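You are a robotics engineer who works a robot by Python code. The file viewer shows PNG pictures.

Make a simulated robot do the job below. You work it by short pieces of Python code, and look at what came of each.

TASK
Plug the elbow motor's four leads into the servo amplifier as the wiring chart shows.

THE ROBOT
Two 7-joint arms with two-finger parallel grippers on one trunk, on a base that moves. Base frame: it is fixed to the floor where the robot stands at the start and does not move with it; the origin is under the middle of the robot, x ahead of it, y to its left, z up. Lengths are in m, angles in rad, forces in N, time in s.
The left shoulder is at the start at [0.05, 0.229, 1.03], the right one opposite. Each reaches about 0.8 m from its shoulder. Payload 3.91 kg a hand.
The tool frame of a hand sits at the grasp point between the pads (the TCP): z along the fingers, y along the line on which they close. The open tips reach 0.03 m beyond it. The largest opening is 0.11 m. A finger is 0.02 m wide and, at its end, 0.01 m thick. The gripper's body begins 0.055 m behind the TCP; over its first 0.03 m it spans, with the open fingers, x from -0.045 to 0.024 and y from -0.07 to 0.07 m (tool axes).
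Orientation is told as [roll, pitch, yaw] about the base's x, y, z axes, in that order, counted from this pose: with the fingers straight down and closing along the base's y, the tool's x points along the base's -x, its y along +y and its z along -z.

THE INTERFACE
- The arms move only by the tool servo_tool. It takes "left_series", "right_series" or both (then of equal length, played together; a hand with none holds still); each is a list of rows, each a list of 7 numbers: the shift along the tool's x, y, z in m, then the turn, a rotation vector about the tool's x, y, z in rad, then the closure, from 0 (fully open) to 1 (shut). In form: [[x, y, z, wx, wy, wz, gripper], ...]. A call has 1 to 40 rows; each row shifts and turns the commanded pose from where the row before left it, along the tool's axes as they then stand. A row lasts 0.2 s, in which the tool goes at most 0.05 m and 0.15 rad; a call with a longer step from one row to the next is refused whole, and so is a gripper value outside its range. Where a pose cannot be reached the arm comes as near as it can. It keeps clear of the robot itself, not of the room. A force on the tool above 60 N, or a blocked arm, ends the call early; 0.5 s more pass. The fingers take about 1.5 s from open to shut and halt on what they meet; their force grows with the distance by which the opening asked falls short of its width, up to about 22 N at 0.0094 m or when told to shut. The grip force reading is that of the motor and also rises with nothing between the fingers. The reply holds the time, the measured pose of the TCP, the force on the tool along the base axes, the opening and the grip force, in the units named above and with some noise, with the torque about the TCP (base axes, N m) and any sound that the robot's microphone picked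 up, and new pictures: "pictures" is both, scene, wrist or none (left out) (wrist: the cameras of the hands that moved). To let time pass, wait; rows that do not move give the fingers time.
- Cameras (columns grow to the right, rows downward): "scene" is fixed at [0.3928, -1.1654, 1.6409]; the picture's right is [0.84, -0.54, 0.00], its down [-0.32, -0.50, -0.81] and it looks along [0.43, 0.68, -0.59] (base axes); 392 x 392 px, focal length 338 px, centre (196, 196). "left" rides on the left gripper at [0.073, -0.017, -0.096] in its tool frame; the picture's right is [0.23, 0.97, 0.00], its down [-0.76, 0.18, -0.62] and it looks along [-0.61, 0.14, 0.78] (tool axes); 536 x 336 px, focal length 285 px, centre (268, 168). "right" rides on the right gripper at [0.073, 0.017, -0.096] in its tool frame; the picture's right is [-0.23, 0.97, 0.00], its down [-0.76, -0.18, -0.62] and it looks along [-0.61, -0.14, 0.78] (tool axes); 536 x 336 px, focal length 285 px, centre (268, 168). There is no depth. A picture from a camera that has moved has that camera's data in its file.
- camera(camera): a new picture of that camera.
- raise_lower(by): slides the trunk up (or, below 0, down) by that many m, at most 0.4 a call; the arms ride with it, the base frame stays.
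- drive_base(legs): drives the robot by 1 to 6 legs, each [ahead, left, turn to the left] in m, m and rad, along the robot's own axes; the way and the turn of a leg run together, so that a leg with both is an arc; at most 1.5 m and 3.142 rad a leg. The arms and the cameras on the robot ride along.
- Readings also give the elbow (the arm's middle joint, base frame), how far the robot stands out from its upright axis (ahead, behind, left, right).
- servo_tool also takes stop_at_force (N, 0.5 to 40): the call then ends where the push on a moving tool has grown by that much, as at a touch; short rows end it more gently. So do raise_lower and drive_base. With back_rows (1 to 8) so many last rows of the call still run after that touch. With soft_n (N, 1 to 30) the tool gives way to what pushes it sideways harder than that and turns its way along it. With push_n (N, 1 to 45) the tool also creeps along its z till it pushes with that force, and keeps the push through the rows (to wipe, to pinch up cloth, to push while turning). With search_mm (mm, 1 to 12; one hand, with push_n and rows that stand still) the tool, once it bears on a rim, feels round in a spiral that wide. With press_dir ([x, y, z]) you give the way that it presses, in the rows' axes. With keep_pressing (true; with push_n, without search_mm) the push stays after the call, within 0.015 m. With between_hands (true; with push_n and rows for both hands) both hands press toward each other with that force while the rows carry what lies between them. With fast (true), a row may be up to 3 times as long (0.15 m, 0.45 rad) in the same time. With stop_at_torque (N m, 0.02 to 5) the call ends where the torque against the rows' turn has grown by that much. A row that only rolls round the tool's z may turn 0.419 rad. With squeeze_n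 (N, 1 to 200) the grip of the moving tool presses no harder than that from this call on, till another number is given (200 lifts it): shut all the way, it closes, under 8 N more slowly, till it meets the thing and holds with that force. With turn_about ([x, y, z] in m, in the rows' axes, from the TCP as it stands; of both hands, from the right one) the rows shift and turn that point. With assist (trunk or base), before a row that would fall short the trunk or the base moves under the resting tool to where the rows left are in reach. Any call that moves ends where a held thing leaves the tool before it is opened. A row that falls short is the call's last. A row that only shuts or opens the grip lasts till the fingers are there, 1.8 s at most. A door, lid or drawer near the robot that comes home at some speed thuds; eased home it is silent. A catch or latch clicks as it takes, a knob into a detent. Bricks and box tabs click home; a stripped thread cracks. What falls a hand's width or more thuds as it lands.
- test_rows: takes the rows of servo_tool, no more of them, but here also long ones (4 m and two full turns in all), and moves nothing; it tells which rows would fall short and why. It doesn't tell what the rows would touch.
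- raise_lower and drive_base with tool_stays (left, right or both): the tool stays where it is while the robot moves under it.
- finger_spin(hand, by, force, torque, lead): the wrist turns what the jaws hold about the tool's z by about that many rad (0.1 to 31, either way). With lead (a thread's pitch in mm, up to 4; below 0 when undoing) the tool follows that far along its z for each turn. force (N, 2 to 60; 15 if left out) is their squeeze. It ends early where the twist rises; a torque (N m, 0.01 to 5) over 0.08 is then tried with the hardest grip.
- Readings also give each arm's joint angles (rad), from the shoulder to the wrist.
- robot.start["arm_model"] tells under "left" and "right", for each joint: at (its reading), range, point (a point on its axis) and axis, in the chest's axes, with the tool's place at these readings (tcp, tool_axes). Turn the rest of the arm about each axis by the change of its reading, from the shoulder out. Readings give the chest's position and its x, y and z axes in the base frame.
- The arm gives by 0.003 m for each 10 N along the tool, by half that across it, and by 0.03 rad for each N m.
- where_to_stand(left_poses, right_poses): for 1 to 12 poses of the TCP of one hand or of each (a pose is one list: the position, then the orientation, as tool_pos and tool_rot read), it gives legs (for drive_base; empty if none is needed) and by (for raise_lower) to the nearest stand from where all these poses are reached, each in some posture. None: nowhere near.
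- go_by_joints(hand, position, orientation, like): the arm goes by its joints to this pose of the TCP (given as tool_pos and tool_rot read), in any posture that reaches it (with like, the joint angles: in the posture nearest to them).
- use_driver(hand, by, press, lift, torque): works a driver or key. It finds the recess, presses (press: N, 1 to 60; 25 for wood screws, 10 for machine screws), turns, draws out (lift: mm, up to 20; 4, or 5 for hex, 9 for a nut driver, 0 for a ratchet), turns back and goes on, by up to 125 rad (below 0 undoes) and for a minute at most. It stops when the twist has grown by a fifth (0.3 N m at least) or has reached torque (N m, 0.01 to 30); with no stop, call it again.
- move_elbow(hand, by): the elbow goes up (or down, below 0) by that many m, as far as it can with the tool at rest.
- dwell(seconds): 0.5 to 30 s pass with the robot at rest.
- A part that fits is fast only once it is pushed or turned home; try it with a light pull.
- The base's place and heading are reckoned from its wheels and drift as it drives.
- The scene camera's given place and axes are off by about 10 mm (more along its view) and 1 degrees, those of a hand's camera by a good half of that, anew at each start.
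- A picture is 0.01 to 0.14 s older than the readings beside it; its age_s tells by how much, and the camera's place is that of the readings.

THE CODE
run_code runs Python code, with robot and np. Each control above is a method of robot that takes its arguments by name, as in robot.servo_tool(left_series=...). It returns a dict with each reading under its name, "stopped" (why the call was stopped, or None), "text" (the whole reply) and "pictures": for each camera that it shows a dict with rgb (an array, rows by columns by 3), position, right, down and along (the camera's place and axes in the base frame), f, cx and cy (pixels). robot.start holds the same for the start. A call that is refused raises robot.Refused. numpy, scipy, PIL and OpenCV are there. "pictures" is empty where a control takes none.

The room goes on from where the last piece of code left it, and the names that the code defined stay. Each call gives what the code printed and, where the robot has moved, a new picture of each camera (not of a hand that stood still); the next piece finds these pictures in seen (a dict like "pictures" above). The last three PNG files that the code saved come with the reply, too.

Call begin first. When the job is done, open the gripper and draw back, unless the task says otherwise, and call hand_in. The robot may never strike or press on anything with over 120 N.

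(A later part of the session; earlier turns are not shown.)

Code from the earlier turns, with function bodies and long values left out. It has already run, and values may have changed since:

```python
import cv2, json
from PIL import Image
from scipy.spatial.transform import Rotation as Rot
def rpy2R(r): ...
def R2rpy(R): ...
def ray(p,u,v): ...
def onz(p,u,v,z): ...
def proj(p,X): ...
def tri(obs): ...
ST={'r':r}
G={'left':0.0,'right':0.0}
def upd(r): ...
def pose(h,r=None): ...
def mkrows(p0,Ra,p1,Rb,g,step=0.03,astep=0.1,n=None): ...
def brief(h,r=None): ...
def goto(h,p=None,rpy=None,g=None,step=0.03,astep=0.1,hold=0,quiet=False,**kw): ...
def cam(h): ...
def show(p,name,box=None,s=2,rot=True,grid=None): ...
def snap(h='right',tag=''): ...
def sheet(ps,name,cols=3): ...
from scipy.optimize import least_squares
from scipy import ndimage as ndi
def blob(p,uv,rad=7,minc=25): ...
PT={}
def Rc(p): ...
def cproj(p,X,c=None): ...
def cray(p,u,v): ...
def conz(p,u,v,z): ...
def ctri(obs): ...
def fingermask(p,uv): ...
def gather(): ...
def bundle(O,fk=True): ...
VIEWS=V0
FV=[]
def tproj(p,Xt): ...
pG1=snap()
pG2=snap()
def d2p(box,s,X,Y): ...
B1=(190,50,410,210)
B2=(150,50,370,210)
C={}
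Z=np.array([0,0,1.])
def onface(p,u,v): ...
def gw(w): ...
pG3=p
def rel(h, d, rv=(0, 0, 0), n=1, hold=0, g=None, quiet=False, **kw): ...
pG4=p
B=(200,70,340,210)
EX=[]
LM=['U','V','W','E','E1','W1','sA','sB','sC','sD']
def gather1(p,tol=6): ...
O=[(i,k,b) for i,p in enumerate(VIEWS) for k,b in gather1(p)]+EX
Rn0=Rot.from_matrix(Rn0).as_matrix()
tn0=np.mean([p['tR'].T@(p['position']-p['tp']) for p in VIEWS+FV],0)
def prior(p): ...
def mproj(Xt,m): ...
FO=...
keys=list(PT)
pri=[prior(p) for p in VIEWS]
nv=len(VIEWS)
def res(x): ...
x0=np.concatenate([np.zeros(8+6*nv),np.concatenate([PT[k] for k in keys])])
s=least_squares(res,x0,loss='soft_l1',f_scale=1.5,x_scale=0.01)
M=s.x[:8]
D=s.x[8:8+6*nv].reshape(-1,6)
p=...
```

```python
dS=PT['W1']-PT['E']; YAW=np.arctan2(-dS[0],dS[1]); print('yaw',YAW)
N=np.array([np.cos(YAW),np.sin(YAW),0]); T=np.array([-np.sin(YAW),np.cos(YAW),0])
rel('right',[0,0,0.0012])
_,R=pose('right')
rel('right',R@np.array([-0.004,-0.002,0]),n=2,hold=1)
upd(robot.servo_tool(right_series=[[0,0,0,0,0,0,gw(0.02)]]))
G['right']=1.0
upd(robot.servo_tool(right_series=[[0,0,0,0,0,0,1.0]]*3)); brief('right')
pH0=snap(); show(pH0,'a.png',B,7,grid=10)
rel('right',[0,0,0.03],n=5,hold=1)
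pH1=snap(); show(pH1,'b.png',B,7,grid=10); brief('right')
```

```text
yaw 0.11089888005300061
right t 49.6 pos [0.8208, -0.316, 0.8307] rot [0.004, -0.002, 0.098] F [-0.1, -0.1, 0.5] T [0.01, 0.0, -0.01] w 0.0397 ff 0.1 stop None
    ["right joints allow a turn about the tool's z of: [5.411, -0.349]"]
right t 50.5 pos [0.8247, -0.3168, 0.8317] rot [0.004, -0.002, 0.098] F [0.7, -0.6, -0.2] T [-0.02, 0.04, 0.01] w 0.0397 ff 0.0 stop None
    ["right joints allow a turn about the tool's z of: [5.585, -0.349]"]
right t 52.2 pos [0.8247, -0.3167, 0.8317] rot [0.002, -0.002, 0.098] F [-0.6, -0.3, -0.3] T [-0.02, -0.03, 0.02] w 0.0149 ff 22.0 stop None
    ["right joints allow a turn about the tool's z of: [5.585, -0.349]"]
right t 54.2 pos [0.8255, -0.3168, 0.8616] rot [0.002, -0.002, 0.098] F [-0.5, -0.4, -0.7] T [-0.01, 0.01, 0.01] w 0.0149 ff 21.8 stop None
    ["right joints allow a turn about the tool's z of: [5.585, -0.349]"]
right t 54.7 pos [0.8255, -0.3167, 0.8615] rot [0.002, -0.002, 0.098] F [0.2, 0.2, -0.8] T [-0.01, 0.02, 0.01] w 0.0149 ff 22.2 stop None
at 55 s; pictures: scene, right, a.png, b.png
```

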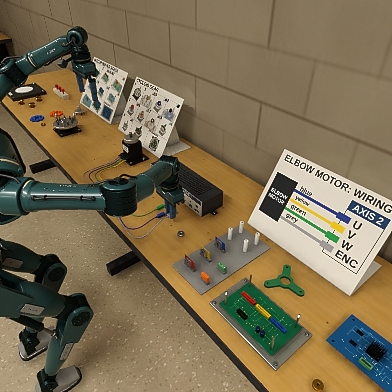

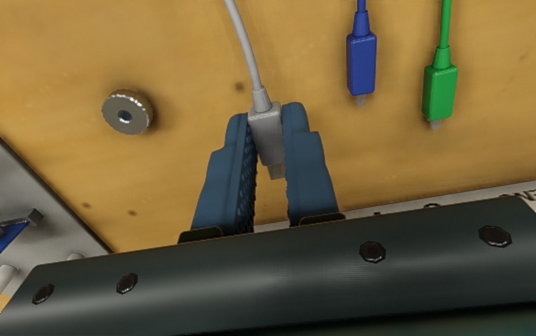

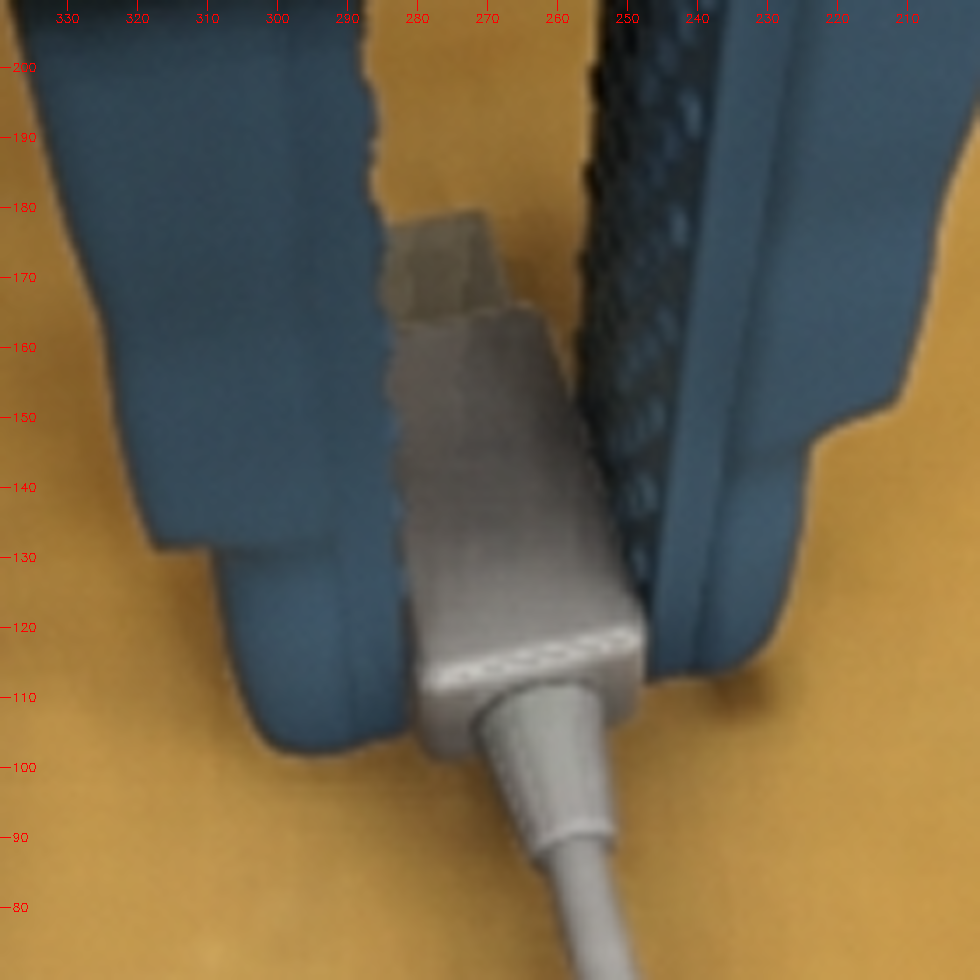

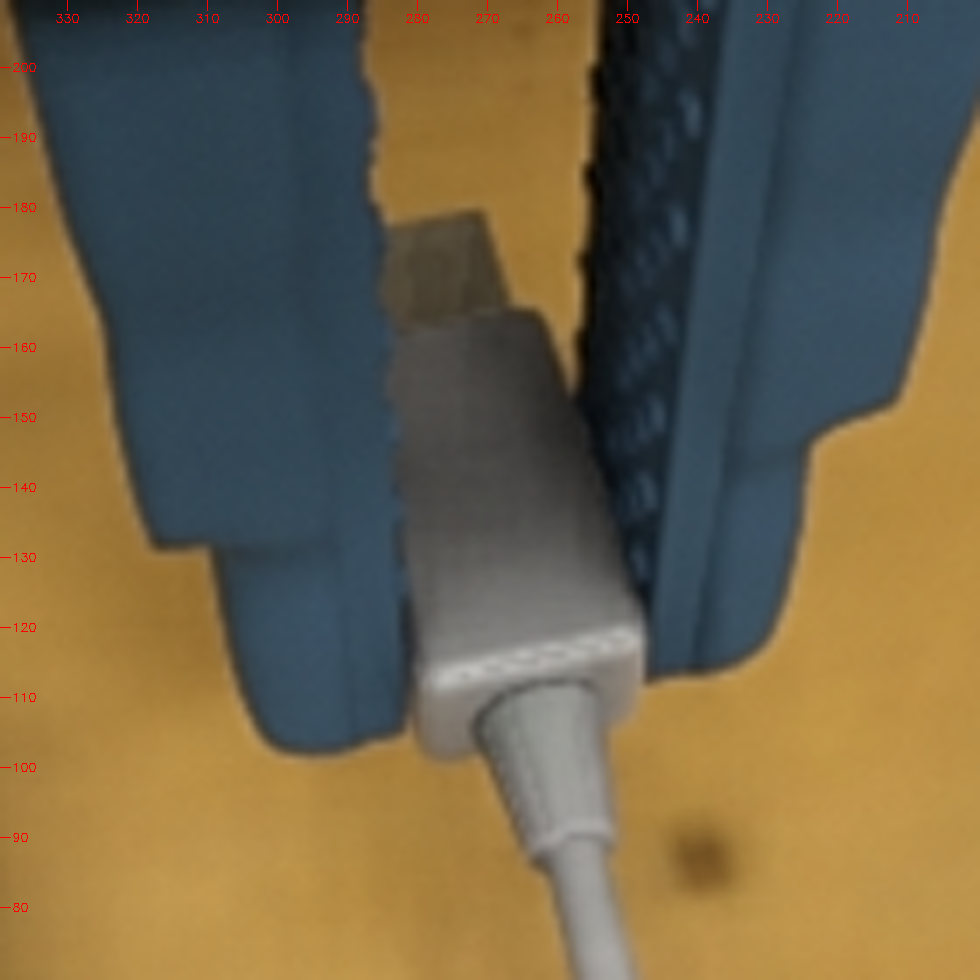

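```python
def mray(u,v):
    xy=(np.array([u,v])-[267.5,167.5])/(285.2*(1+M[6]))
    d=Rn0@Rot.from_rotvec(M[3:6]).as_matrix()@np.array([*xy,1]); return tn0+M[:3],d/np.linalg.norm(d)
def tonz(u,v,z):
    o,d=mray(u,v); return o+d*(z-o[2])/d[2]
print('tip R',tonz(*d2p(B,7,484,211),0.021),'front R',tonz(*d2p(B,7,538,310),0.0194),'rear',tonz(*d2p(B,7,425,688),0.019),tonz(*d2p(B,7,644,636),0.019))
def locate(p,keys=None,verbose=True):
    t0,Ra=prior(p); O=[]
    for k in keys or LM:
        uv=mproj((PT[k]-t0)@Ra,M)
        b=blob(p,uv,rad=6,minc=12 if k[0]=='s' else 30)
        if b is not None and np.linalg.norm(b-uv)<5 and not fingermask(p,b): O.append((k,b))
    def res(x):
        R=Ra@Rot.from_rotvec(x[3:]).as_matrix()
        r=[(mproj((PT[k]-t0-x[:3])@R,M)-b)/(0.5 if k[0]=='s' else 0.2) for k,b in O]
        return np.concatenate(r+[x[:3]/0.0007,x[3:]/0.001])
    s=least_squares(res,np.zeros(6),loss='soft_l1',f_scale=1.5,x_scale=0.001)
    p['ft']=t0+s.x[:3]; p['fR']=Ra@Rot.from_rotvec(s.x[3:]).as_matrix()
    if verbose: print('loc',[k for k,b in O],np.round(s.fun[:2*len(O)],1),'corr',s.x[:3],'pos',p['ft'],'rpy',R2rpy(p['fR']))
    return p['ft'],p['fR']
TIP=np.array([-0.0278,0,0.0248])
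Rins=rpy2R([0,0,YAW])
def tcp_for(sock,gap,tip): return PT[sock]-gap*N-Rins@tip
goto('right',tcp_for('E',0.015,TIP),[0,0,YAW],step=0.01,hold=2)
def look(sock,tip,name='a.png',box=(200,70,340,230),s=6):
    p=snap(); VIEWS.pop(); t,R=locate(p); d=t+R@tip-PT[sock]
    print('tip-socket along,left,up (mm)',np.round([d@N*1e3,d@T*1e3,d[2]*1e3],2),'F',ST['r']['right_mean force'],'w',ST['r']['right_grip_width'])
    show(p,name,box,s,grid=10); return p,d
p,d=look('E',TIP)
```

```text
tip R [-0.0274 -0.0054  0.021 ] front R [-0.0159 -0.0068  0.0194] rear [0.0121 0.0074 0.019 ] [ 0.0117 -0.0069  0.019 ]
right t 56.8 pos [0.8881, -0.3281, 0.8582] rot [0.001, -0.008, 0.108] F [-0.4, 0.0, -0.2] T [0.02, 0.0, 0.0] w 0.0149 ff 22.1 stop None
    ["right joints allow a turn about the tool's z of: [5.76, -0.175]"]
loc ['U', 'V', 'W', 'sC', 'sD'] [-0.1  0.5  0.4 -0.  -0.1 -0.6 -0.2 -0.3 -0.1  0.5] corr [-0.0001  0.0003  0.0004] pos [ 0.8878 -0.3287  0.8597] rpy [-0.0026  0.0021  0.1069]
tip-socket along,left,up (mm) [-17.31   0.17  -0.61] F [0.14, -0.12, -0.44] w 0.0149
at 57 s; pictures: scene, right, a.png
```

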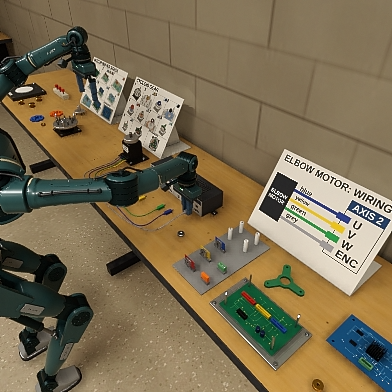

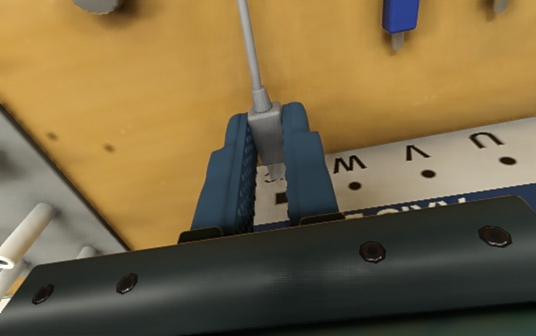

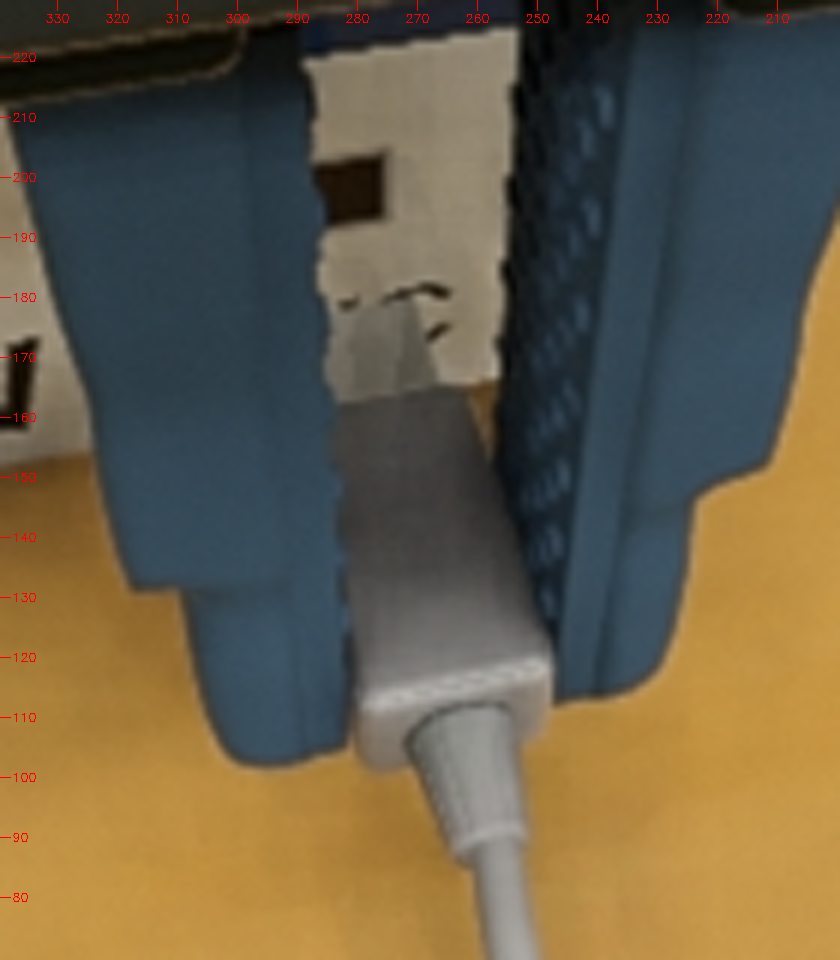

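```python
TIP=np.array([-0.0278,0,0.0253])
rel('right',N*0.014+Z*0.0011,rv=(0.002,0,0.002),n=7,hold=1,stop_at_force=3)
p,d=look('E',TIP,box=(240,140,320,210),s=12)
```

```text
right t 59.0 pos [0.903, -0.3277, 0.8613] rot [-0.003, 0.002, 0.107] F [1.1, 0.5, -0.1] T [0.01, -0.03, -0.03] w 0.0149 ff 21.8 stop None
    ["right joints allow a turn about the tool's z of: [5.934, 0.0]"]
loc ['U', 'V', 'W', 'sC', 'sD'] [-0.1  0.   0.1 -0.3  0.2 -0.2 -0.1  0.3 -0.3  0.8] corr [-0.0009  0.0005  0.0001] pos [ 0.9024 -0.3267  0.8609] rpy [-0.002   0.0012  0.1064]
tip-socket along,left,up (mm) [-2.61  0.56  0.08] F [-0.21, -0.29, -0.24] w 0.0149
at 60 s; pictures: scene, right, a.png
```

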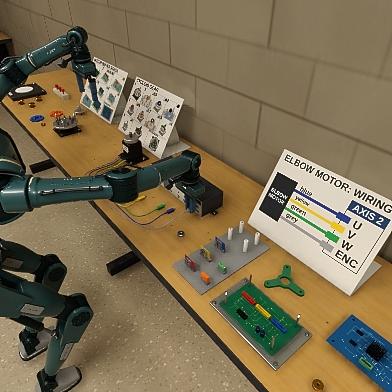

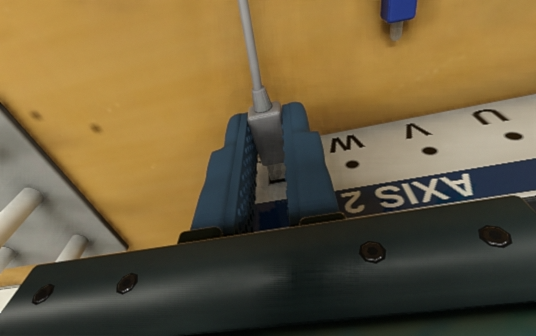

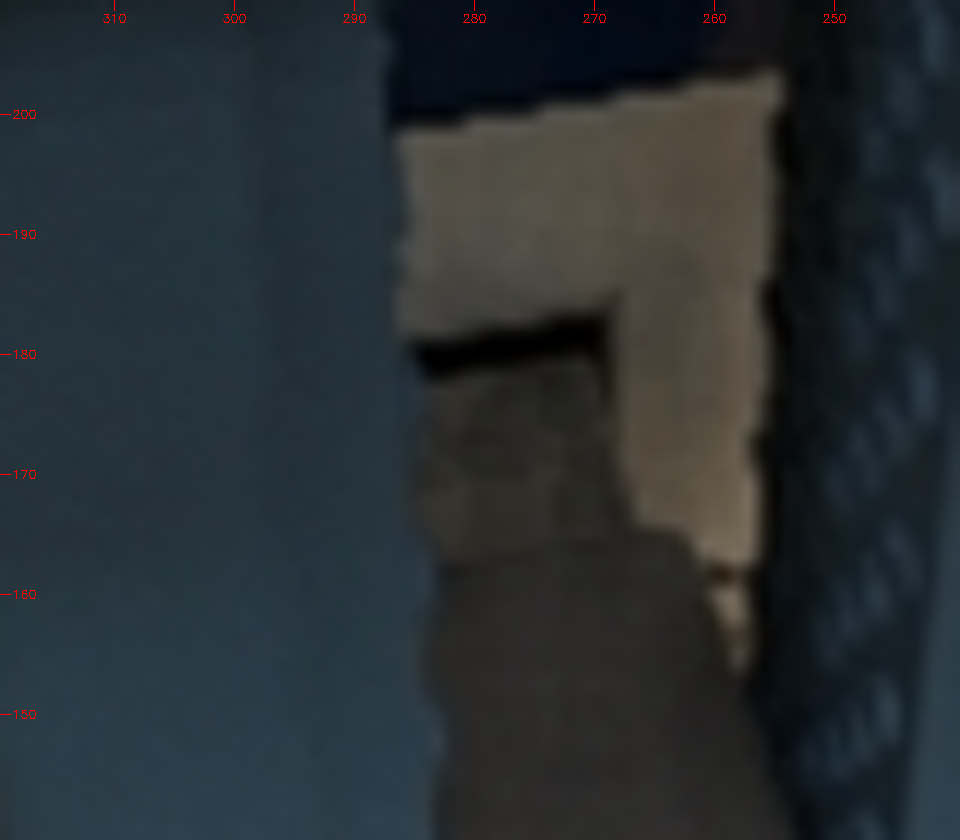

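```python
rel('right',-T*0.0004,rv=(0.001,0,0.003),quiet=True)
rel('right',N*0.008,n=10,hold=1,stop_at_force=5)
p,d=look('E',TIP,box=(240,140,320,210),s=12)
```

```text
right t 62.3 pos [0.9088, -0.3274, 0.8603] rot [0.004, 0.003, 0.115] F [-2.7, -0.4, 0.2] T [-0.04, 0.11, 0.0] w 0.0149 ff 21.7 stop None
    ["right joints allow a turn about the tool's z of: [5.934, 0.0]"]
loc ['U', 'V', 'W', 'sC', 'sD'] [-0.1  0.7  0.2 -0.1  0.2 -0.5 -0.1 -0.3 -0.3  0.5] corr [0.0004 0.0007 0.0011] pos [ 0.9088 -0.3267  0.8618] rpy [0.004  0.0045 0.1139]
tip-socket along,left,up (mm) [3.7  0.2  0.86] F [-3.58, -1.85, 0.31] w 0.0149
at 63 s; pictures: scene, right, a.png
```

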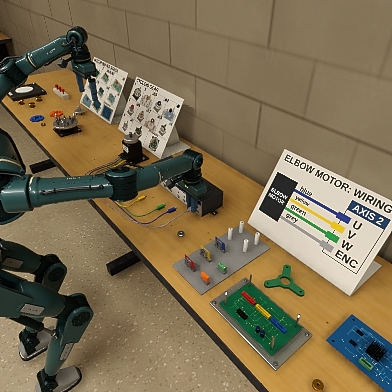

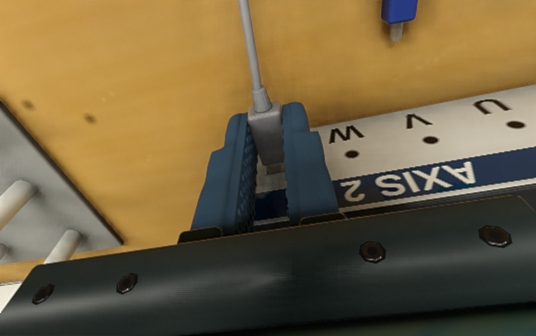

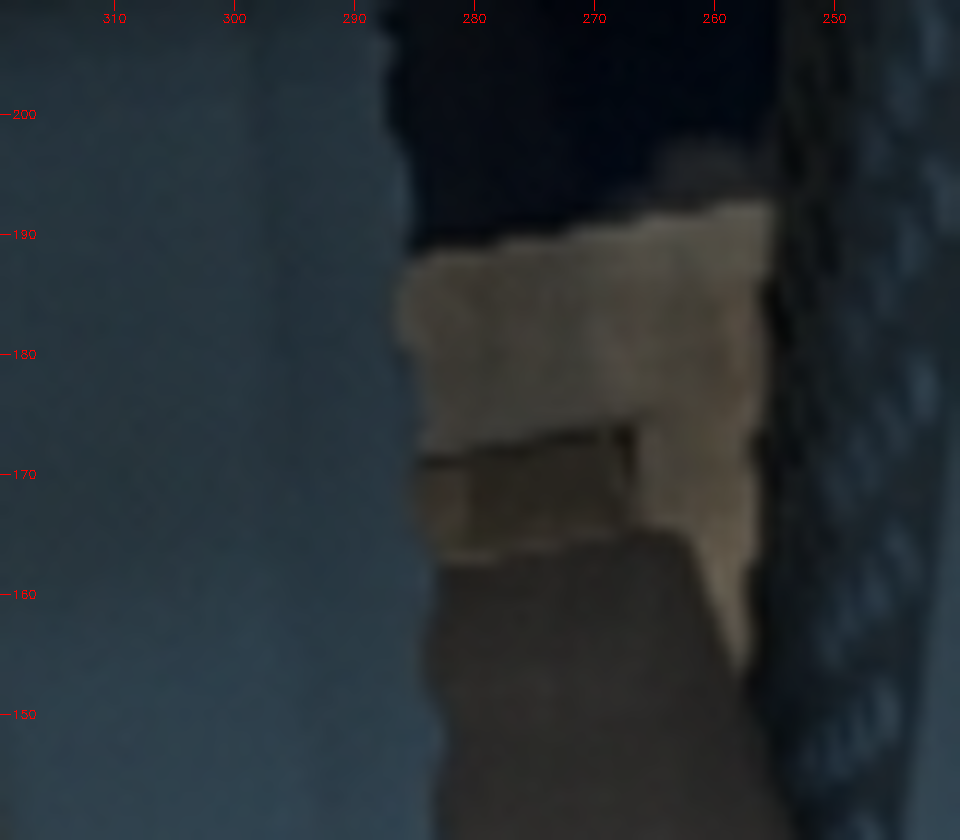

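```python
def sounds(r): return [l for l in r['text'].split('\n') if not any(l.startswith(k) for k in ('time_s','left_','right_','trunk travel','robot x','stands out','chest ','right joints','left joints'))]
def push(sock,tip,nmax=12,fmax=16,step=0.001,h='right'):
    lat=np.zeros(3)
    for i in range(nmax):
        r=rel(h,N*step+lat,hold=3,quiet=True)
        F=np.array(r[h+'_mean force']); t,R=pose(h); d=t+R@tip-PT[sock]
        print(i,'depth %.1f'%(d@N*1e3),'F',np.round([F@N,F@T,F[2]],1),'T',r[h+'_torque'],'w',r[h+'_grip_width'],sounds(r))
        lat=np.clip(F@T,-3,3)*T*0.0001+np.clip(F[2]+0.3,-3,3)*Z*0.0001
        if -F@N>fmax: break
push('E',TIP,nmax=11)
p,d=look('E',TIP,box=(220,90,320,210),s=9)
```

```text
0 depth 5.5 F [-5.9 -1.1  0.6] T [-0.01, 0.14, -0.05] w 0.0149 []
1 depth 5.7 F [-6.6 -1.2  0.8] T [-0.04, 0.13, -0.03] w 0.0149 []
2 depth 5.2 F [-8.6  0.2  0.9] T [-0.02, 0.19, -0.01] w 0.0149 []
3 depth 5.6 F [-9.5 -1.1  1.4] T [-0.06, 0.22, 0.0] w 0.0149 []
4 depth 6.7 F [-11.8  -0.9   1.5] T [-0.03, 0.2, -0.03] w 0.0149 []
5 depth 6.8 F [-12.3  -0.3   1.4] T [0.0, 0.24, 0.0] w 0.0149 []
6 depth 9.4 F [-9.  -0.3 -0.7] T [-0.02, 0.2, 0.03] w 0.0149 ['heard: snap']
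7 depth 10.5 F [-8.9 -0.9  0.7] T [0.01, 0.2, 0.0] w 0.0149 []
8 depth 10.8 F [-11.9  -0.   -0.2] T [-0.02, 0.26, -0.03] w 0.0149 []
9 depth 10.8 F [-13.9  -0.3   1.9] T [-0.05, 0.24, -0.04] w 0.0149 []
10 depth 9.9 F [-16.8   0.2   0.8] T [-0.04, 0.34, 0.0] w 0.0149 []
loc ['U', 'V', 'W', 'sC', 'sD'] [ 0.   0.1  0.  -0.2  0.1 -0.3  0.1  0.3 -0.4  1. ] corr [-0.0001  0.0004  0.0005] pos [ 0.9158 -0.3261  0.8621] rpy [0.0036 0.0192 0.1148]
tip-socket along,left,up (mm) [10.3   0.04  0.79] F [-16.88, -1.82, 0.56] w 0.0149
at 73 s; pictures: scene, right, a.png
```

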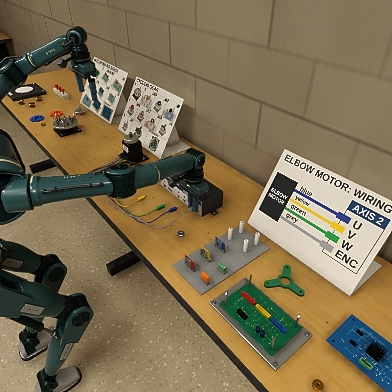

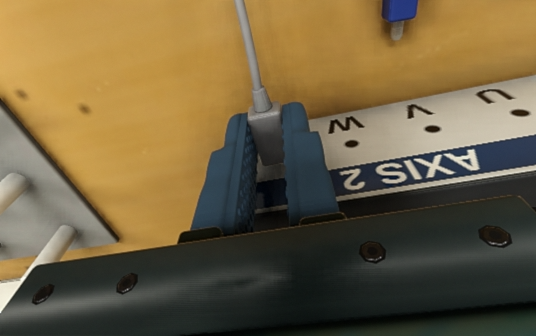

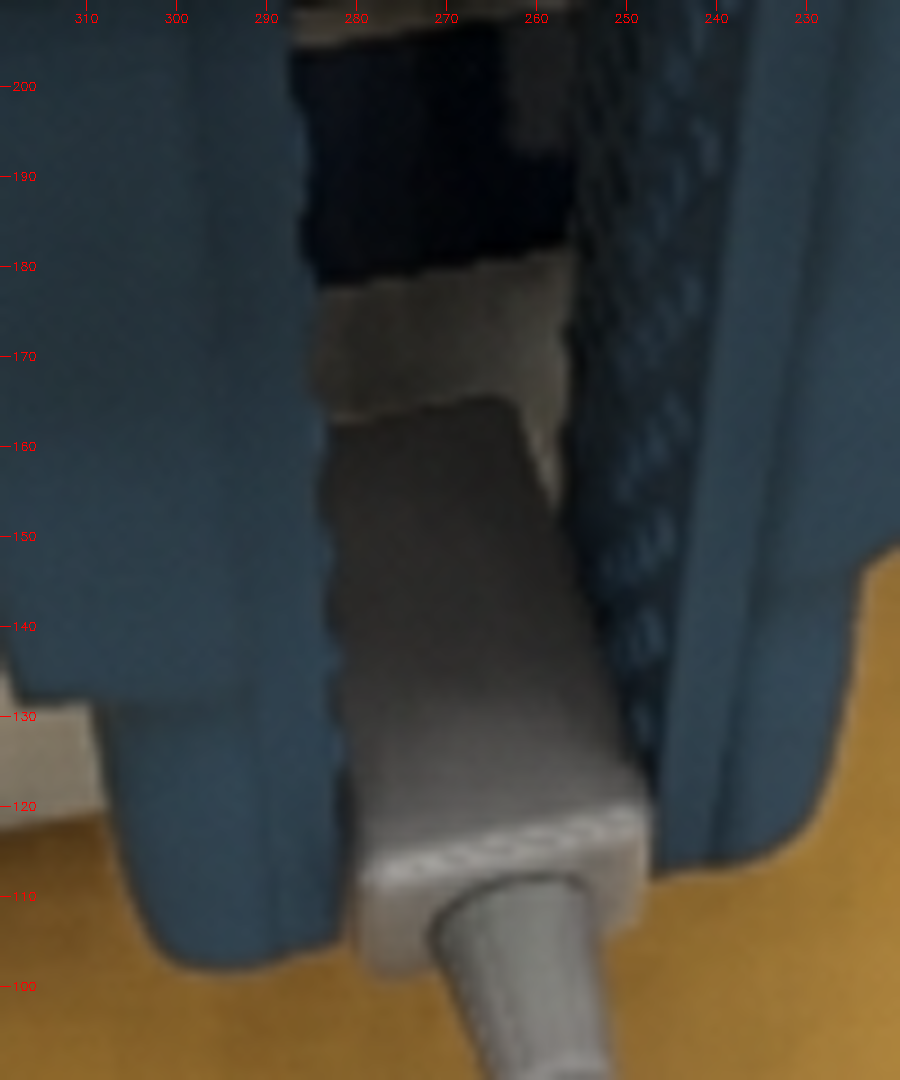

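```python
push('E',TIP,nmax=1,fmax=20)
def unload(sock,tip,target=0,h='right',nmax=8):
    for i in range(nmax):
        F=np.array(ST['r'][h+'_mean force'])
        if abs(F@N-target)<0.7 and abs(F@T)<1.0 and abs(F[2]+0.3)<1.0: break
        r=rel(h,N*np.clip((F@N-target)*0.00033,-0.003,0.003)+T*(F@T)*0.00015+Z*(F[2]+0.3)*0.00015,hold=3,quiet=True)
        F=np.array(r[h+'_mean force']); t,R=pose(h); d=t+R@tip-PT[sock]
        print('  depth %.1f'%(d@N*1e3),'F',np.round([F@N,F@T,F[2]],1),sounds(r))
unload('E',TIP,0)
p,d=look('E',TIP,box=(220,90,320,210),s=9)
unload('E',TIP,2.5,nmax=2)
p,d=look('E',TIP,name='b.png',box=(220,90,320,210),s=9)
unload('E',TIP,0)
```

```text
0 depth 9.9 F [-19.    0.9   2.1] T [-0.05, 0.33, 0.03] w 0.0149 []
  depth 9.9 F [-10.7  -0.9  -0.4] []
  depth 10.0 F [-3.4 -0.4 -1.9] []
  depth 9.9 F [ 0.3 -0.1 -3. ] []
  depth 9.9 F [ 0.2  0.3 -2.8] []
  depth 10.0 F [-0.3 -0.2 -0.4] []
loc ['U', 'V', 'W', 'sC', 'sD'] [-0.   0.6  0.1 -0.1  0.  -0.6  0.  -0.3 -0.2  0.5] corr [0.0001 0.0004 0.0003] pos [ 0.9153 -0.3261  0.8616] rpy [ 0.0032 -0.0002  0.114 ]
tip-socket along,left,up (mm) [10.38  0.07  0.82] F [-0.32, -0.22, -0.53] w 0.0149
  depth 10.0 F [-0.1 -0.1 -0.2] []
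  depth 11.5 F [ 3.3  0.3 -0.9] []
loc ['V', 'W', 'sC', 'sD'] [ 0.1 -0.1  0.1 -0.3  0.   0.3 -0.5  1. ] corr [-0.001   0.001   0.0007] pos [ 0.9152 -0.3262  0.8614] rpy [ 0.0043 -0.0041  0.1136]
tip-socket along,left,up (mm) [10.33  0.06  0.79] F [3.21, 0.48, -0.64] w 0.0149
  depth 11.5 F [-0.3 -0.   0.3] []
at 82 s; pictures: scene, a.png, b.png
```

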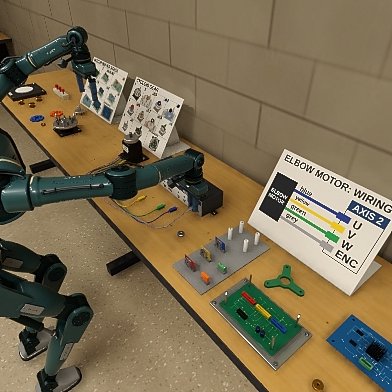

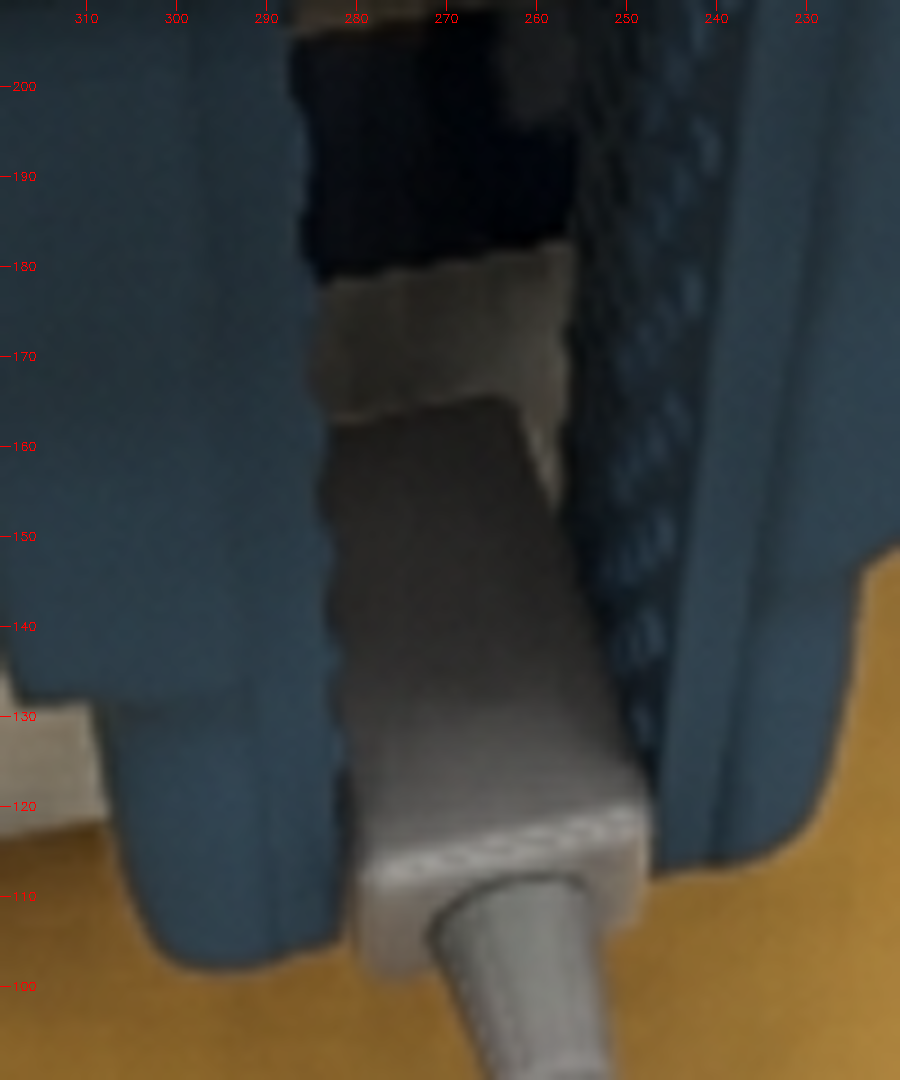

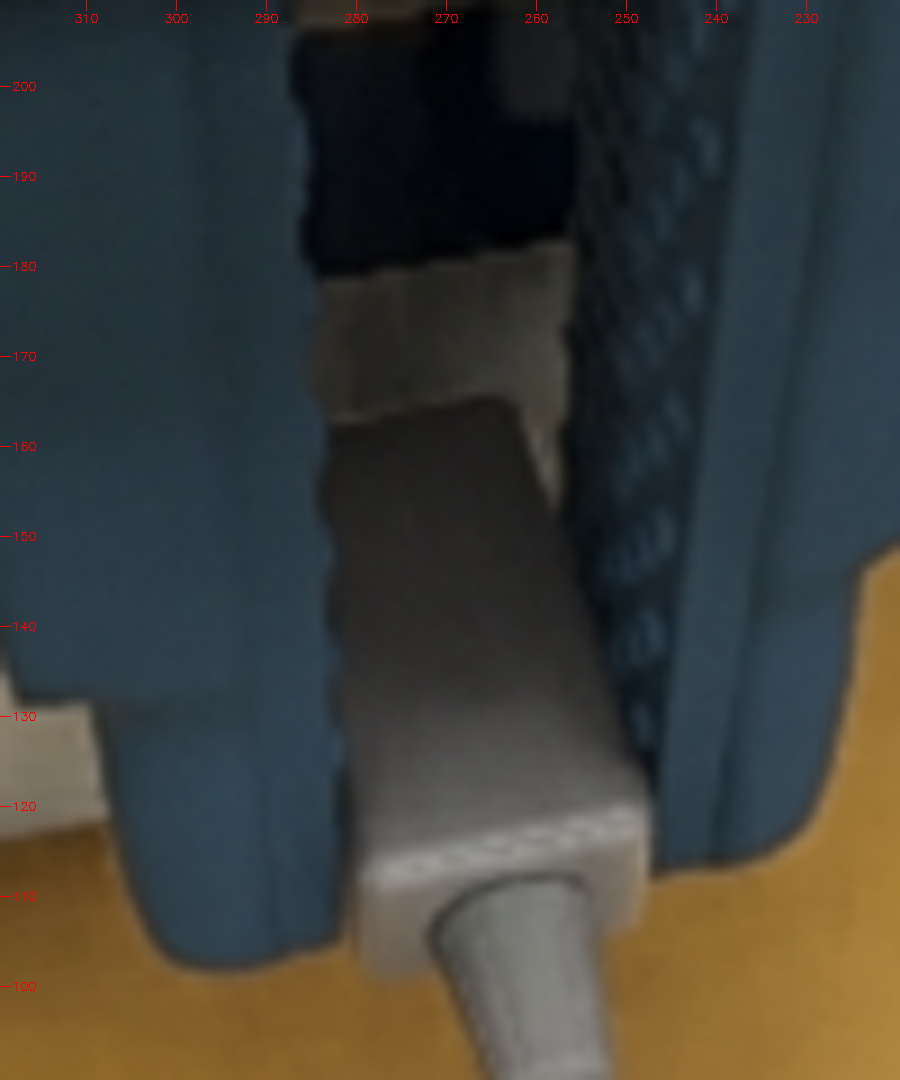

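```python
G['right']=gw(0.032)
upd(robot.servo_tool(right_series=[[0,0,0,0,0,0,G['right']]]*2)); brief('right')
rel('right',Z*0.05-N*0.005,n=5,stop_at_force=5)
p=snap(); VIEWS.pop(); show(p,'a.png',s=2)
goto('right',[0.80,-0.24,0.99],[0,0.15,YAW],g=0)
p=snap(); VIEWS.pop(); show(p,'b.png',s=2.5)
```

```text
right t 83.4 pos [0.9166, -0.3273, 0.8604] rot [0.003, -0.003, 0.113] F [0.0, 0.1, -0.1] T [0.01, 0.02, 0.03] w 0.0318 ff 0.1 stop None
    ["right joints allow a turn about the tool's z of: [5.934, 0.0]"]
right t 85.8 pos [0.9104, -0.3281, 0.9117] rot [0.003, -0.003, 0.115] F [-0.5, -0.5, -0.4] T [0.02, -0.03, 0.04] w 0.0318 ff 0.0 stop None
    ["right joints allow a turn about the tool's z of: [5.934, 0.0]"]
right t 88.0 pos [0.7984, -0.2408, 0.9891] rot [-0.002, 0.152, 0.112] F [0.6, 0.4, 0.5] T [-0.04, 0.03, -0.02] w 0.1099 ff 0.0 stop None
    ["right joints allow a turn about the tool's z of: [5.585, -0.524]"]
at 88 s; pictures: scene, right, a.png, b.png
```

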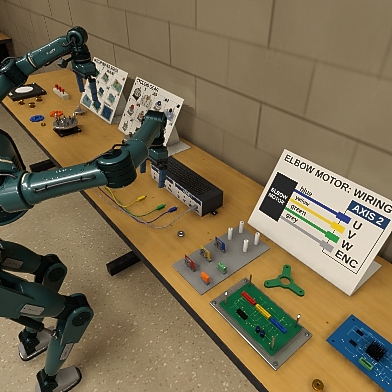

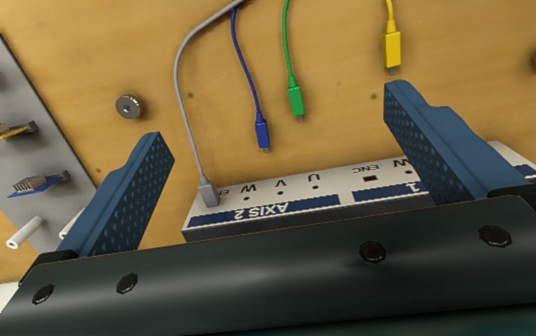

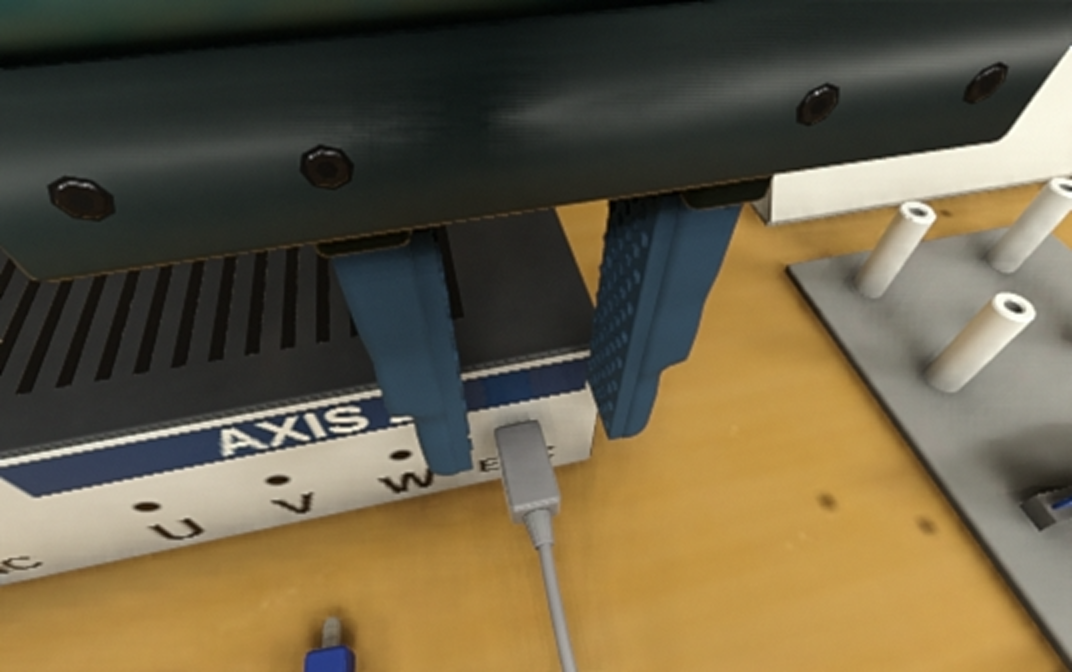

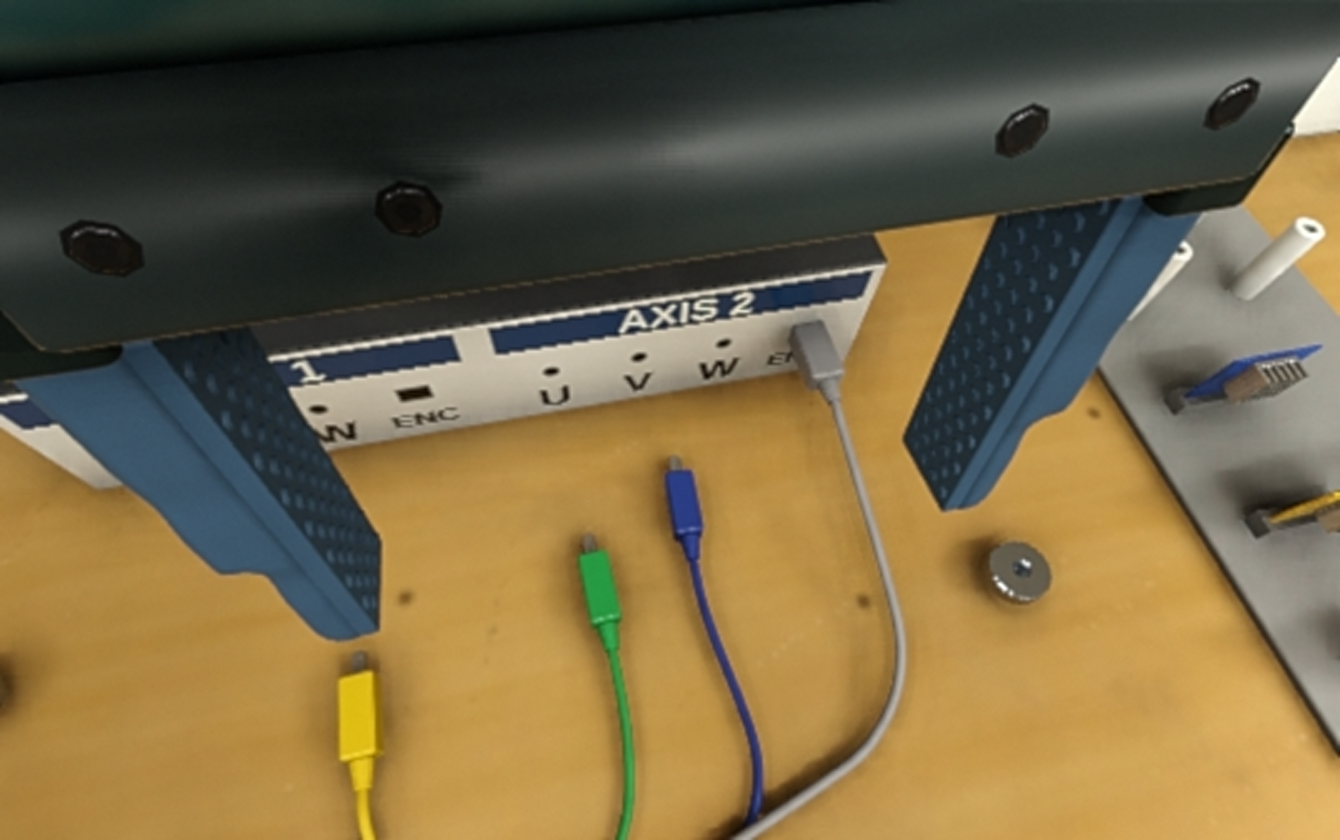

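```python
def topview(p,name,z=0.803,xr=(0.58,0.98),yr=(-0.42,0.25),res=0.0005):
    t,R=(p['ft'],p['fR']) if 'ft' in p else prior(p)
    xs=np.arange(xr[1],xr[0],-res); ys=np.arange(yr[1],yr[0],-res)
    Y,X=np.meshgrid(ys,xs); W=np.stack([X,Y,np.full_like(X,z)],-1)
    uv=mproj((W-t)@R,M).astype(np.float32)
    im=cv2.remap(p['rgb'],uv[...,0],uv[...,1],cv2.INTER_CUBIC)
    for x in np.arange(np.ceil(xr[0]*20)/20,xr[1],0.05):
        j=int((xr[1]-x)/res); cv2.line(im,(0,j),(12,j),(255,0,0),1); cv2.putText(im,'%.2f'%x,(14,j+4),0,0.45,(255,0,0),1)
    for y in np.arange(np.ceil(yr[0]*20)/20,yr[1],0.05):
        j=int((yr[1]-y)/res); cv2.line(im,(j,im.shape[0]-12),(j,im.shape[0]),(255,0,0),1); cv2.putText(im,'%.2f'%y,(j-18,im.shape[0]-16),0,0.45,(255,0,0),1)
    Image.fromarray(im).save(name)
def overview():
    goto('right',[0.76,-0.2,1.10],[0,0.25,0.25],g=0,quiet=True)
    p=snap(); VIEWS.pop(); topview(p,'a.png'); return p
pO=overview()
```

```text
at 90 s; pictures: scene, right, a.png
```

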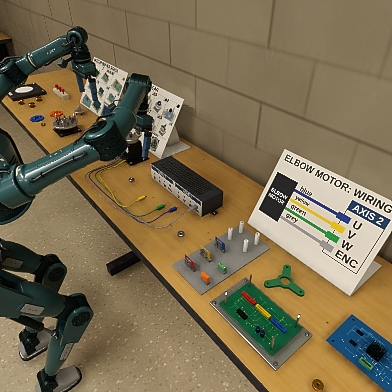

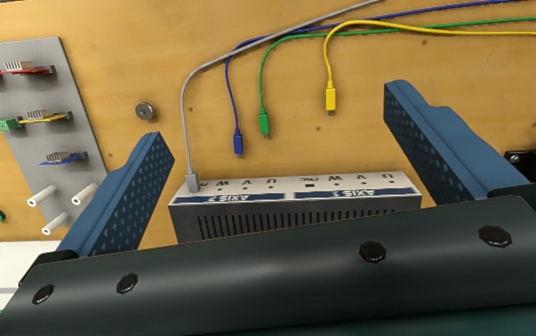

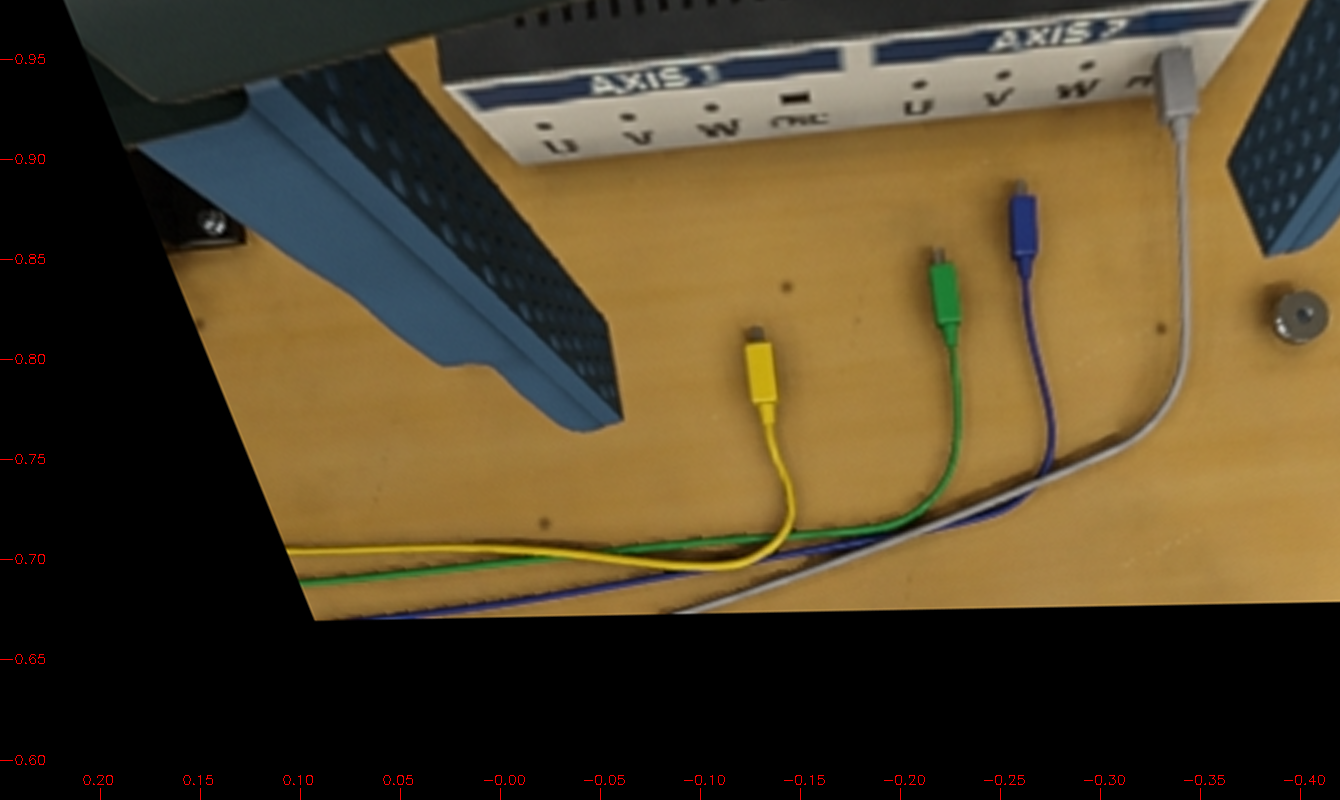

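```python
from scipy.optimize import minimize
def cmask(p,col):
    im=p['rgb'].astype(float); r,g,b=im[...,0],im[...,1],im[...,2]; s=r+g+b+1e-6
    if col=='green': return np.clip(((g-r)/s-0.02)/0.2,0,1)*(g>b*1.15)
    if col=='blue': return np.clip(((b-g)/s+0.02)/0.2,0,1)*((b-g)/s>0.12)
    if col=='yellow': return np.clip((0.15-b/s)/0.06,0,1)*(g/(r+1e-6)>0.76)
def plugpts(L=0.028,W=0.012,H=0.012):
    # origin: body centre; x toward the pin
    box=np.array([[sx*(L/2-0.0003),sy*(W/2-0.0003),sz*(H/2-0.0003)] for sx in(-1,1) for sy in(-1,1) for sz in(-1,1)])
    a=np.linspace(0,2*np.pi,12,endpoint=False)
    boot=np.vstack([np.c_[np.full(12,-L/2),0.0043*np.cos(a),0.0043*np.sin(a)],np.c_[np.full(12,-L/2-0.012),0.0028*np.cos(a),0.0028*np.sin(a)]])
    return box,boot
def fitplug(p,col,x0,name='a.png',z=0.806):
    t,R=p['ft'],p['fR']; m=cmask(p,col)
    c=mproj((np.array([x0[0],x0[1],z])-t)@R,M).astype(int)
    bx=(max(0,c[0]-50),max(0,c[1]-65),min(536,c[0]+50),min(336,c[1]+55)); ss=6
    mm=m[bx[1]:bx[3],bx[0]:bx[2]]
    def hulls(x):
        Rp=Rot.from_euler('z',x[2]*0.03).as_matrix(); o=np.array([x[0]*1e-3,x[1]*1e-3,z])
        return [cv2.convexHull(np.round((mproj((P@Rp.T+o-t)@R,M)-bx[:2]+0.5)*ss*16-8).astype(np.int32)) for P in plugpts()]
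    def cost(x):
        im=np.zeros((mm.shape[0]*ss,mm.shape[1]*ss),np.uint8)
        for hl in hulls(x): cv2.fillConvexPoly(im,hl,255,cv2.LINE_AA,4)
        im=cv2.resize(im,mm.shape[::-1],interpolation=cv2.INTER_AREA)/255.
        return ((ndi.gaussian_filter(im-mm,0.8))**2).sum()
    x=np.array([x0[0]*1e3,x0[1]*1e3,x0[2]/0.03])
    for sc in (4,1):
        s=minimize(cost,x,method='Nelder-Mead',options=dict(initial_simplex=np.vstack([x,x+sc*np.eye(3)]),xatol=0.02,fatol=0.02)); x=s.x
    c=cv2.resize(np.ascontiguousarray(p['rgb'][bx[1]:bx[3],bx[0]:bx[2]]),None,fx=ss,fy=ss,interpolation=cv2.INTER_CUBIC)
    for hl in hulls(x): cv2.polylines(c,[hl],True,(255,0,0),1,cv2.LINE_AA,4)
    Image.fromarray(np.hstack([c[::-1,::-1],np.repeat(cv2.resize((mm*255).astype(np.uint8),None,fx=ss,fy=ss)[::-1,::-1,None],3,2)])).save(name)
    out=np.array([x[0]*1e-3,x[1]*1e-3,x[2]*0.03]); print(col,'fit',out,'cost',round(s.fun,1),'in tool',(np.array([out[0],out[1],z])-t)@R,'dyaw',out[2]-R2rpy(R)[2])
    return out
def view():
    p=snap(); VIEWS.pop(); locate(p); return p
goto('right',[0.832,-0.222,0.90],[0,0,0.1],g=gw(0.04))
goto('right',[0.832,-0.222,0.856],[0,0,0.1],step=0.015,hold=2)
p=view(); xg=fitplug(p,'green',[0.832,-0.222,0.1])
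```

```text
right t 92.4 pos [0.8306, -0.2205, 0.9008] rot [0.004, 0.005, 0.1] F [0.2, -0.8, 0.0] T [0.03, 0.02, -0.02] w 0.0408 ff 0.1 stop None
    ["right joints allow a turn about the tool's z of: [5.585, -0.524]"]
right t 93.6 pos [0.8315, -0.2232, 0.8549] rot [0.0, -0.003, 0.099] F [0.1, -0.1, 0.8] T [0.02, -0.02, 0.0] w 0.0408 ff 0.0 stop None
    ["right joints allow a turn about the tool's z of: [5.585, -0.524]"]
loc ['sA', 'sB', 'sC'] [ 0.4  0.4  0.  -0.3 -0.7  0.3] corr [ 0.0003 -0.      0.0006] pos [ 0.832  -0.2226  0.8567] rpy [-0.0001 -0.0039  0.0987]
green fit [ 0.8314 -0.2223  0.1341] cost 119.5 in tool [0.0008 0.0004 0.0507] dyaw 0.035416676865712204
at 94 s; pictures: scene, right, a.png
```

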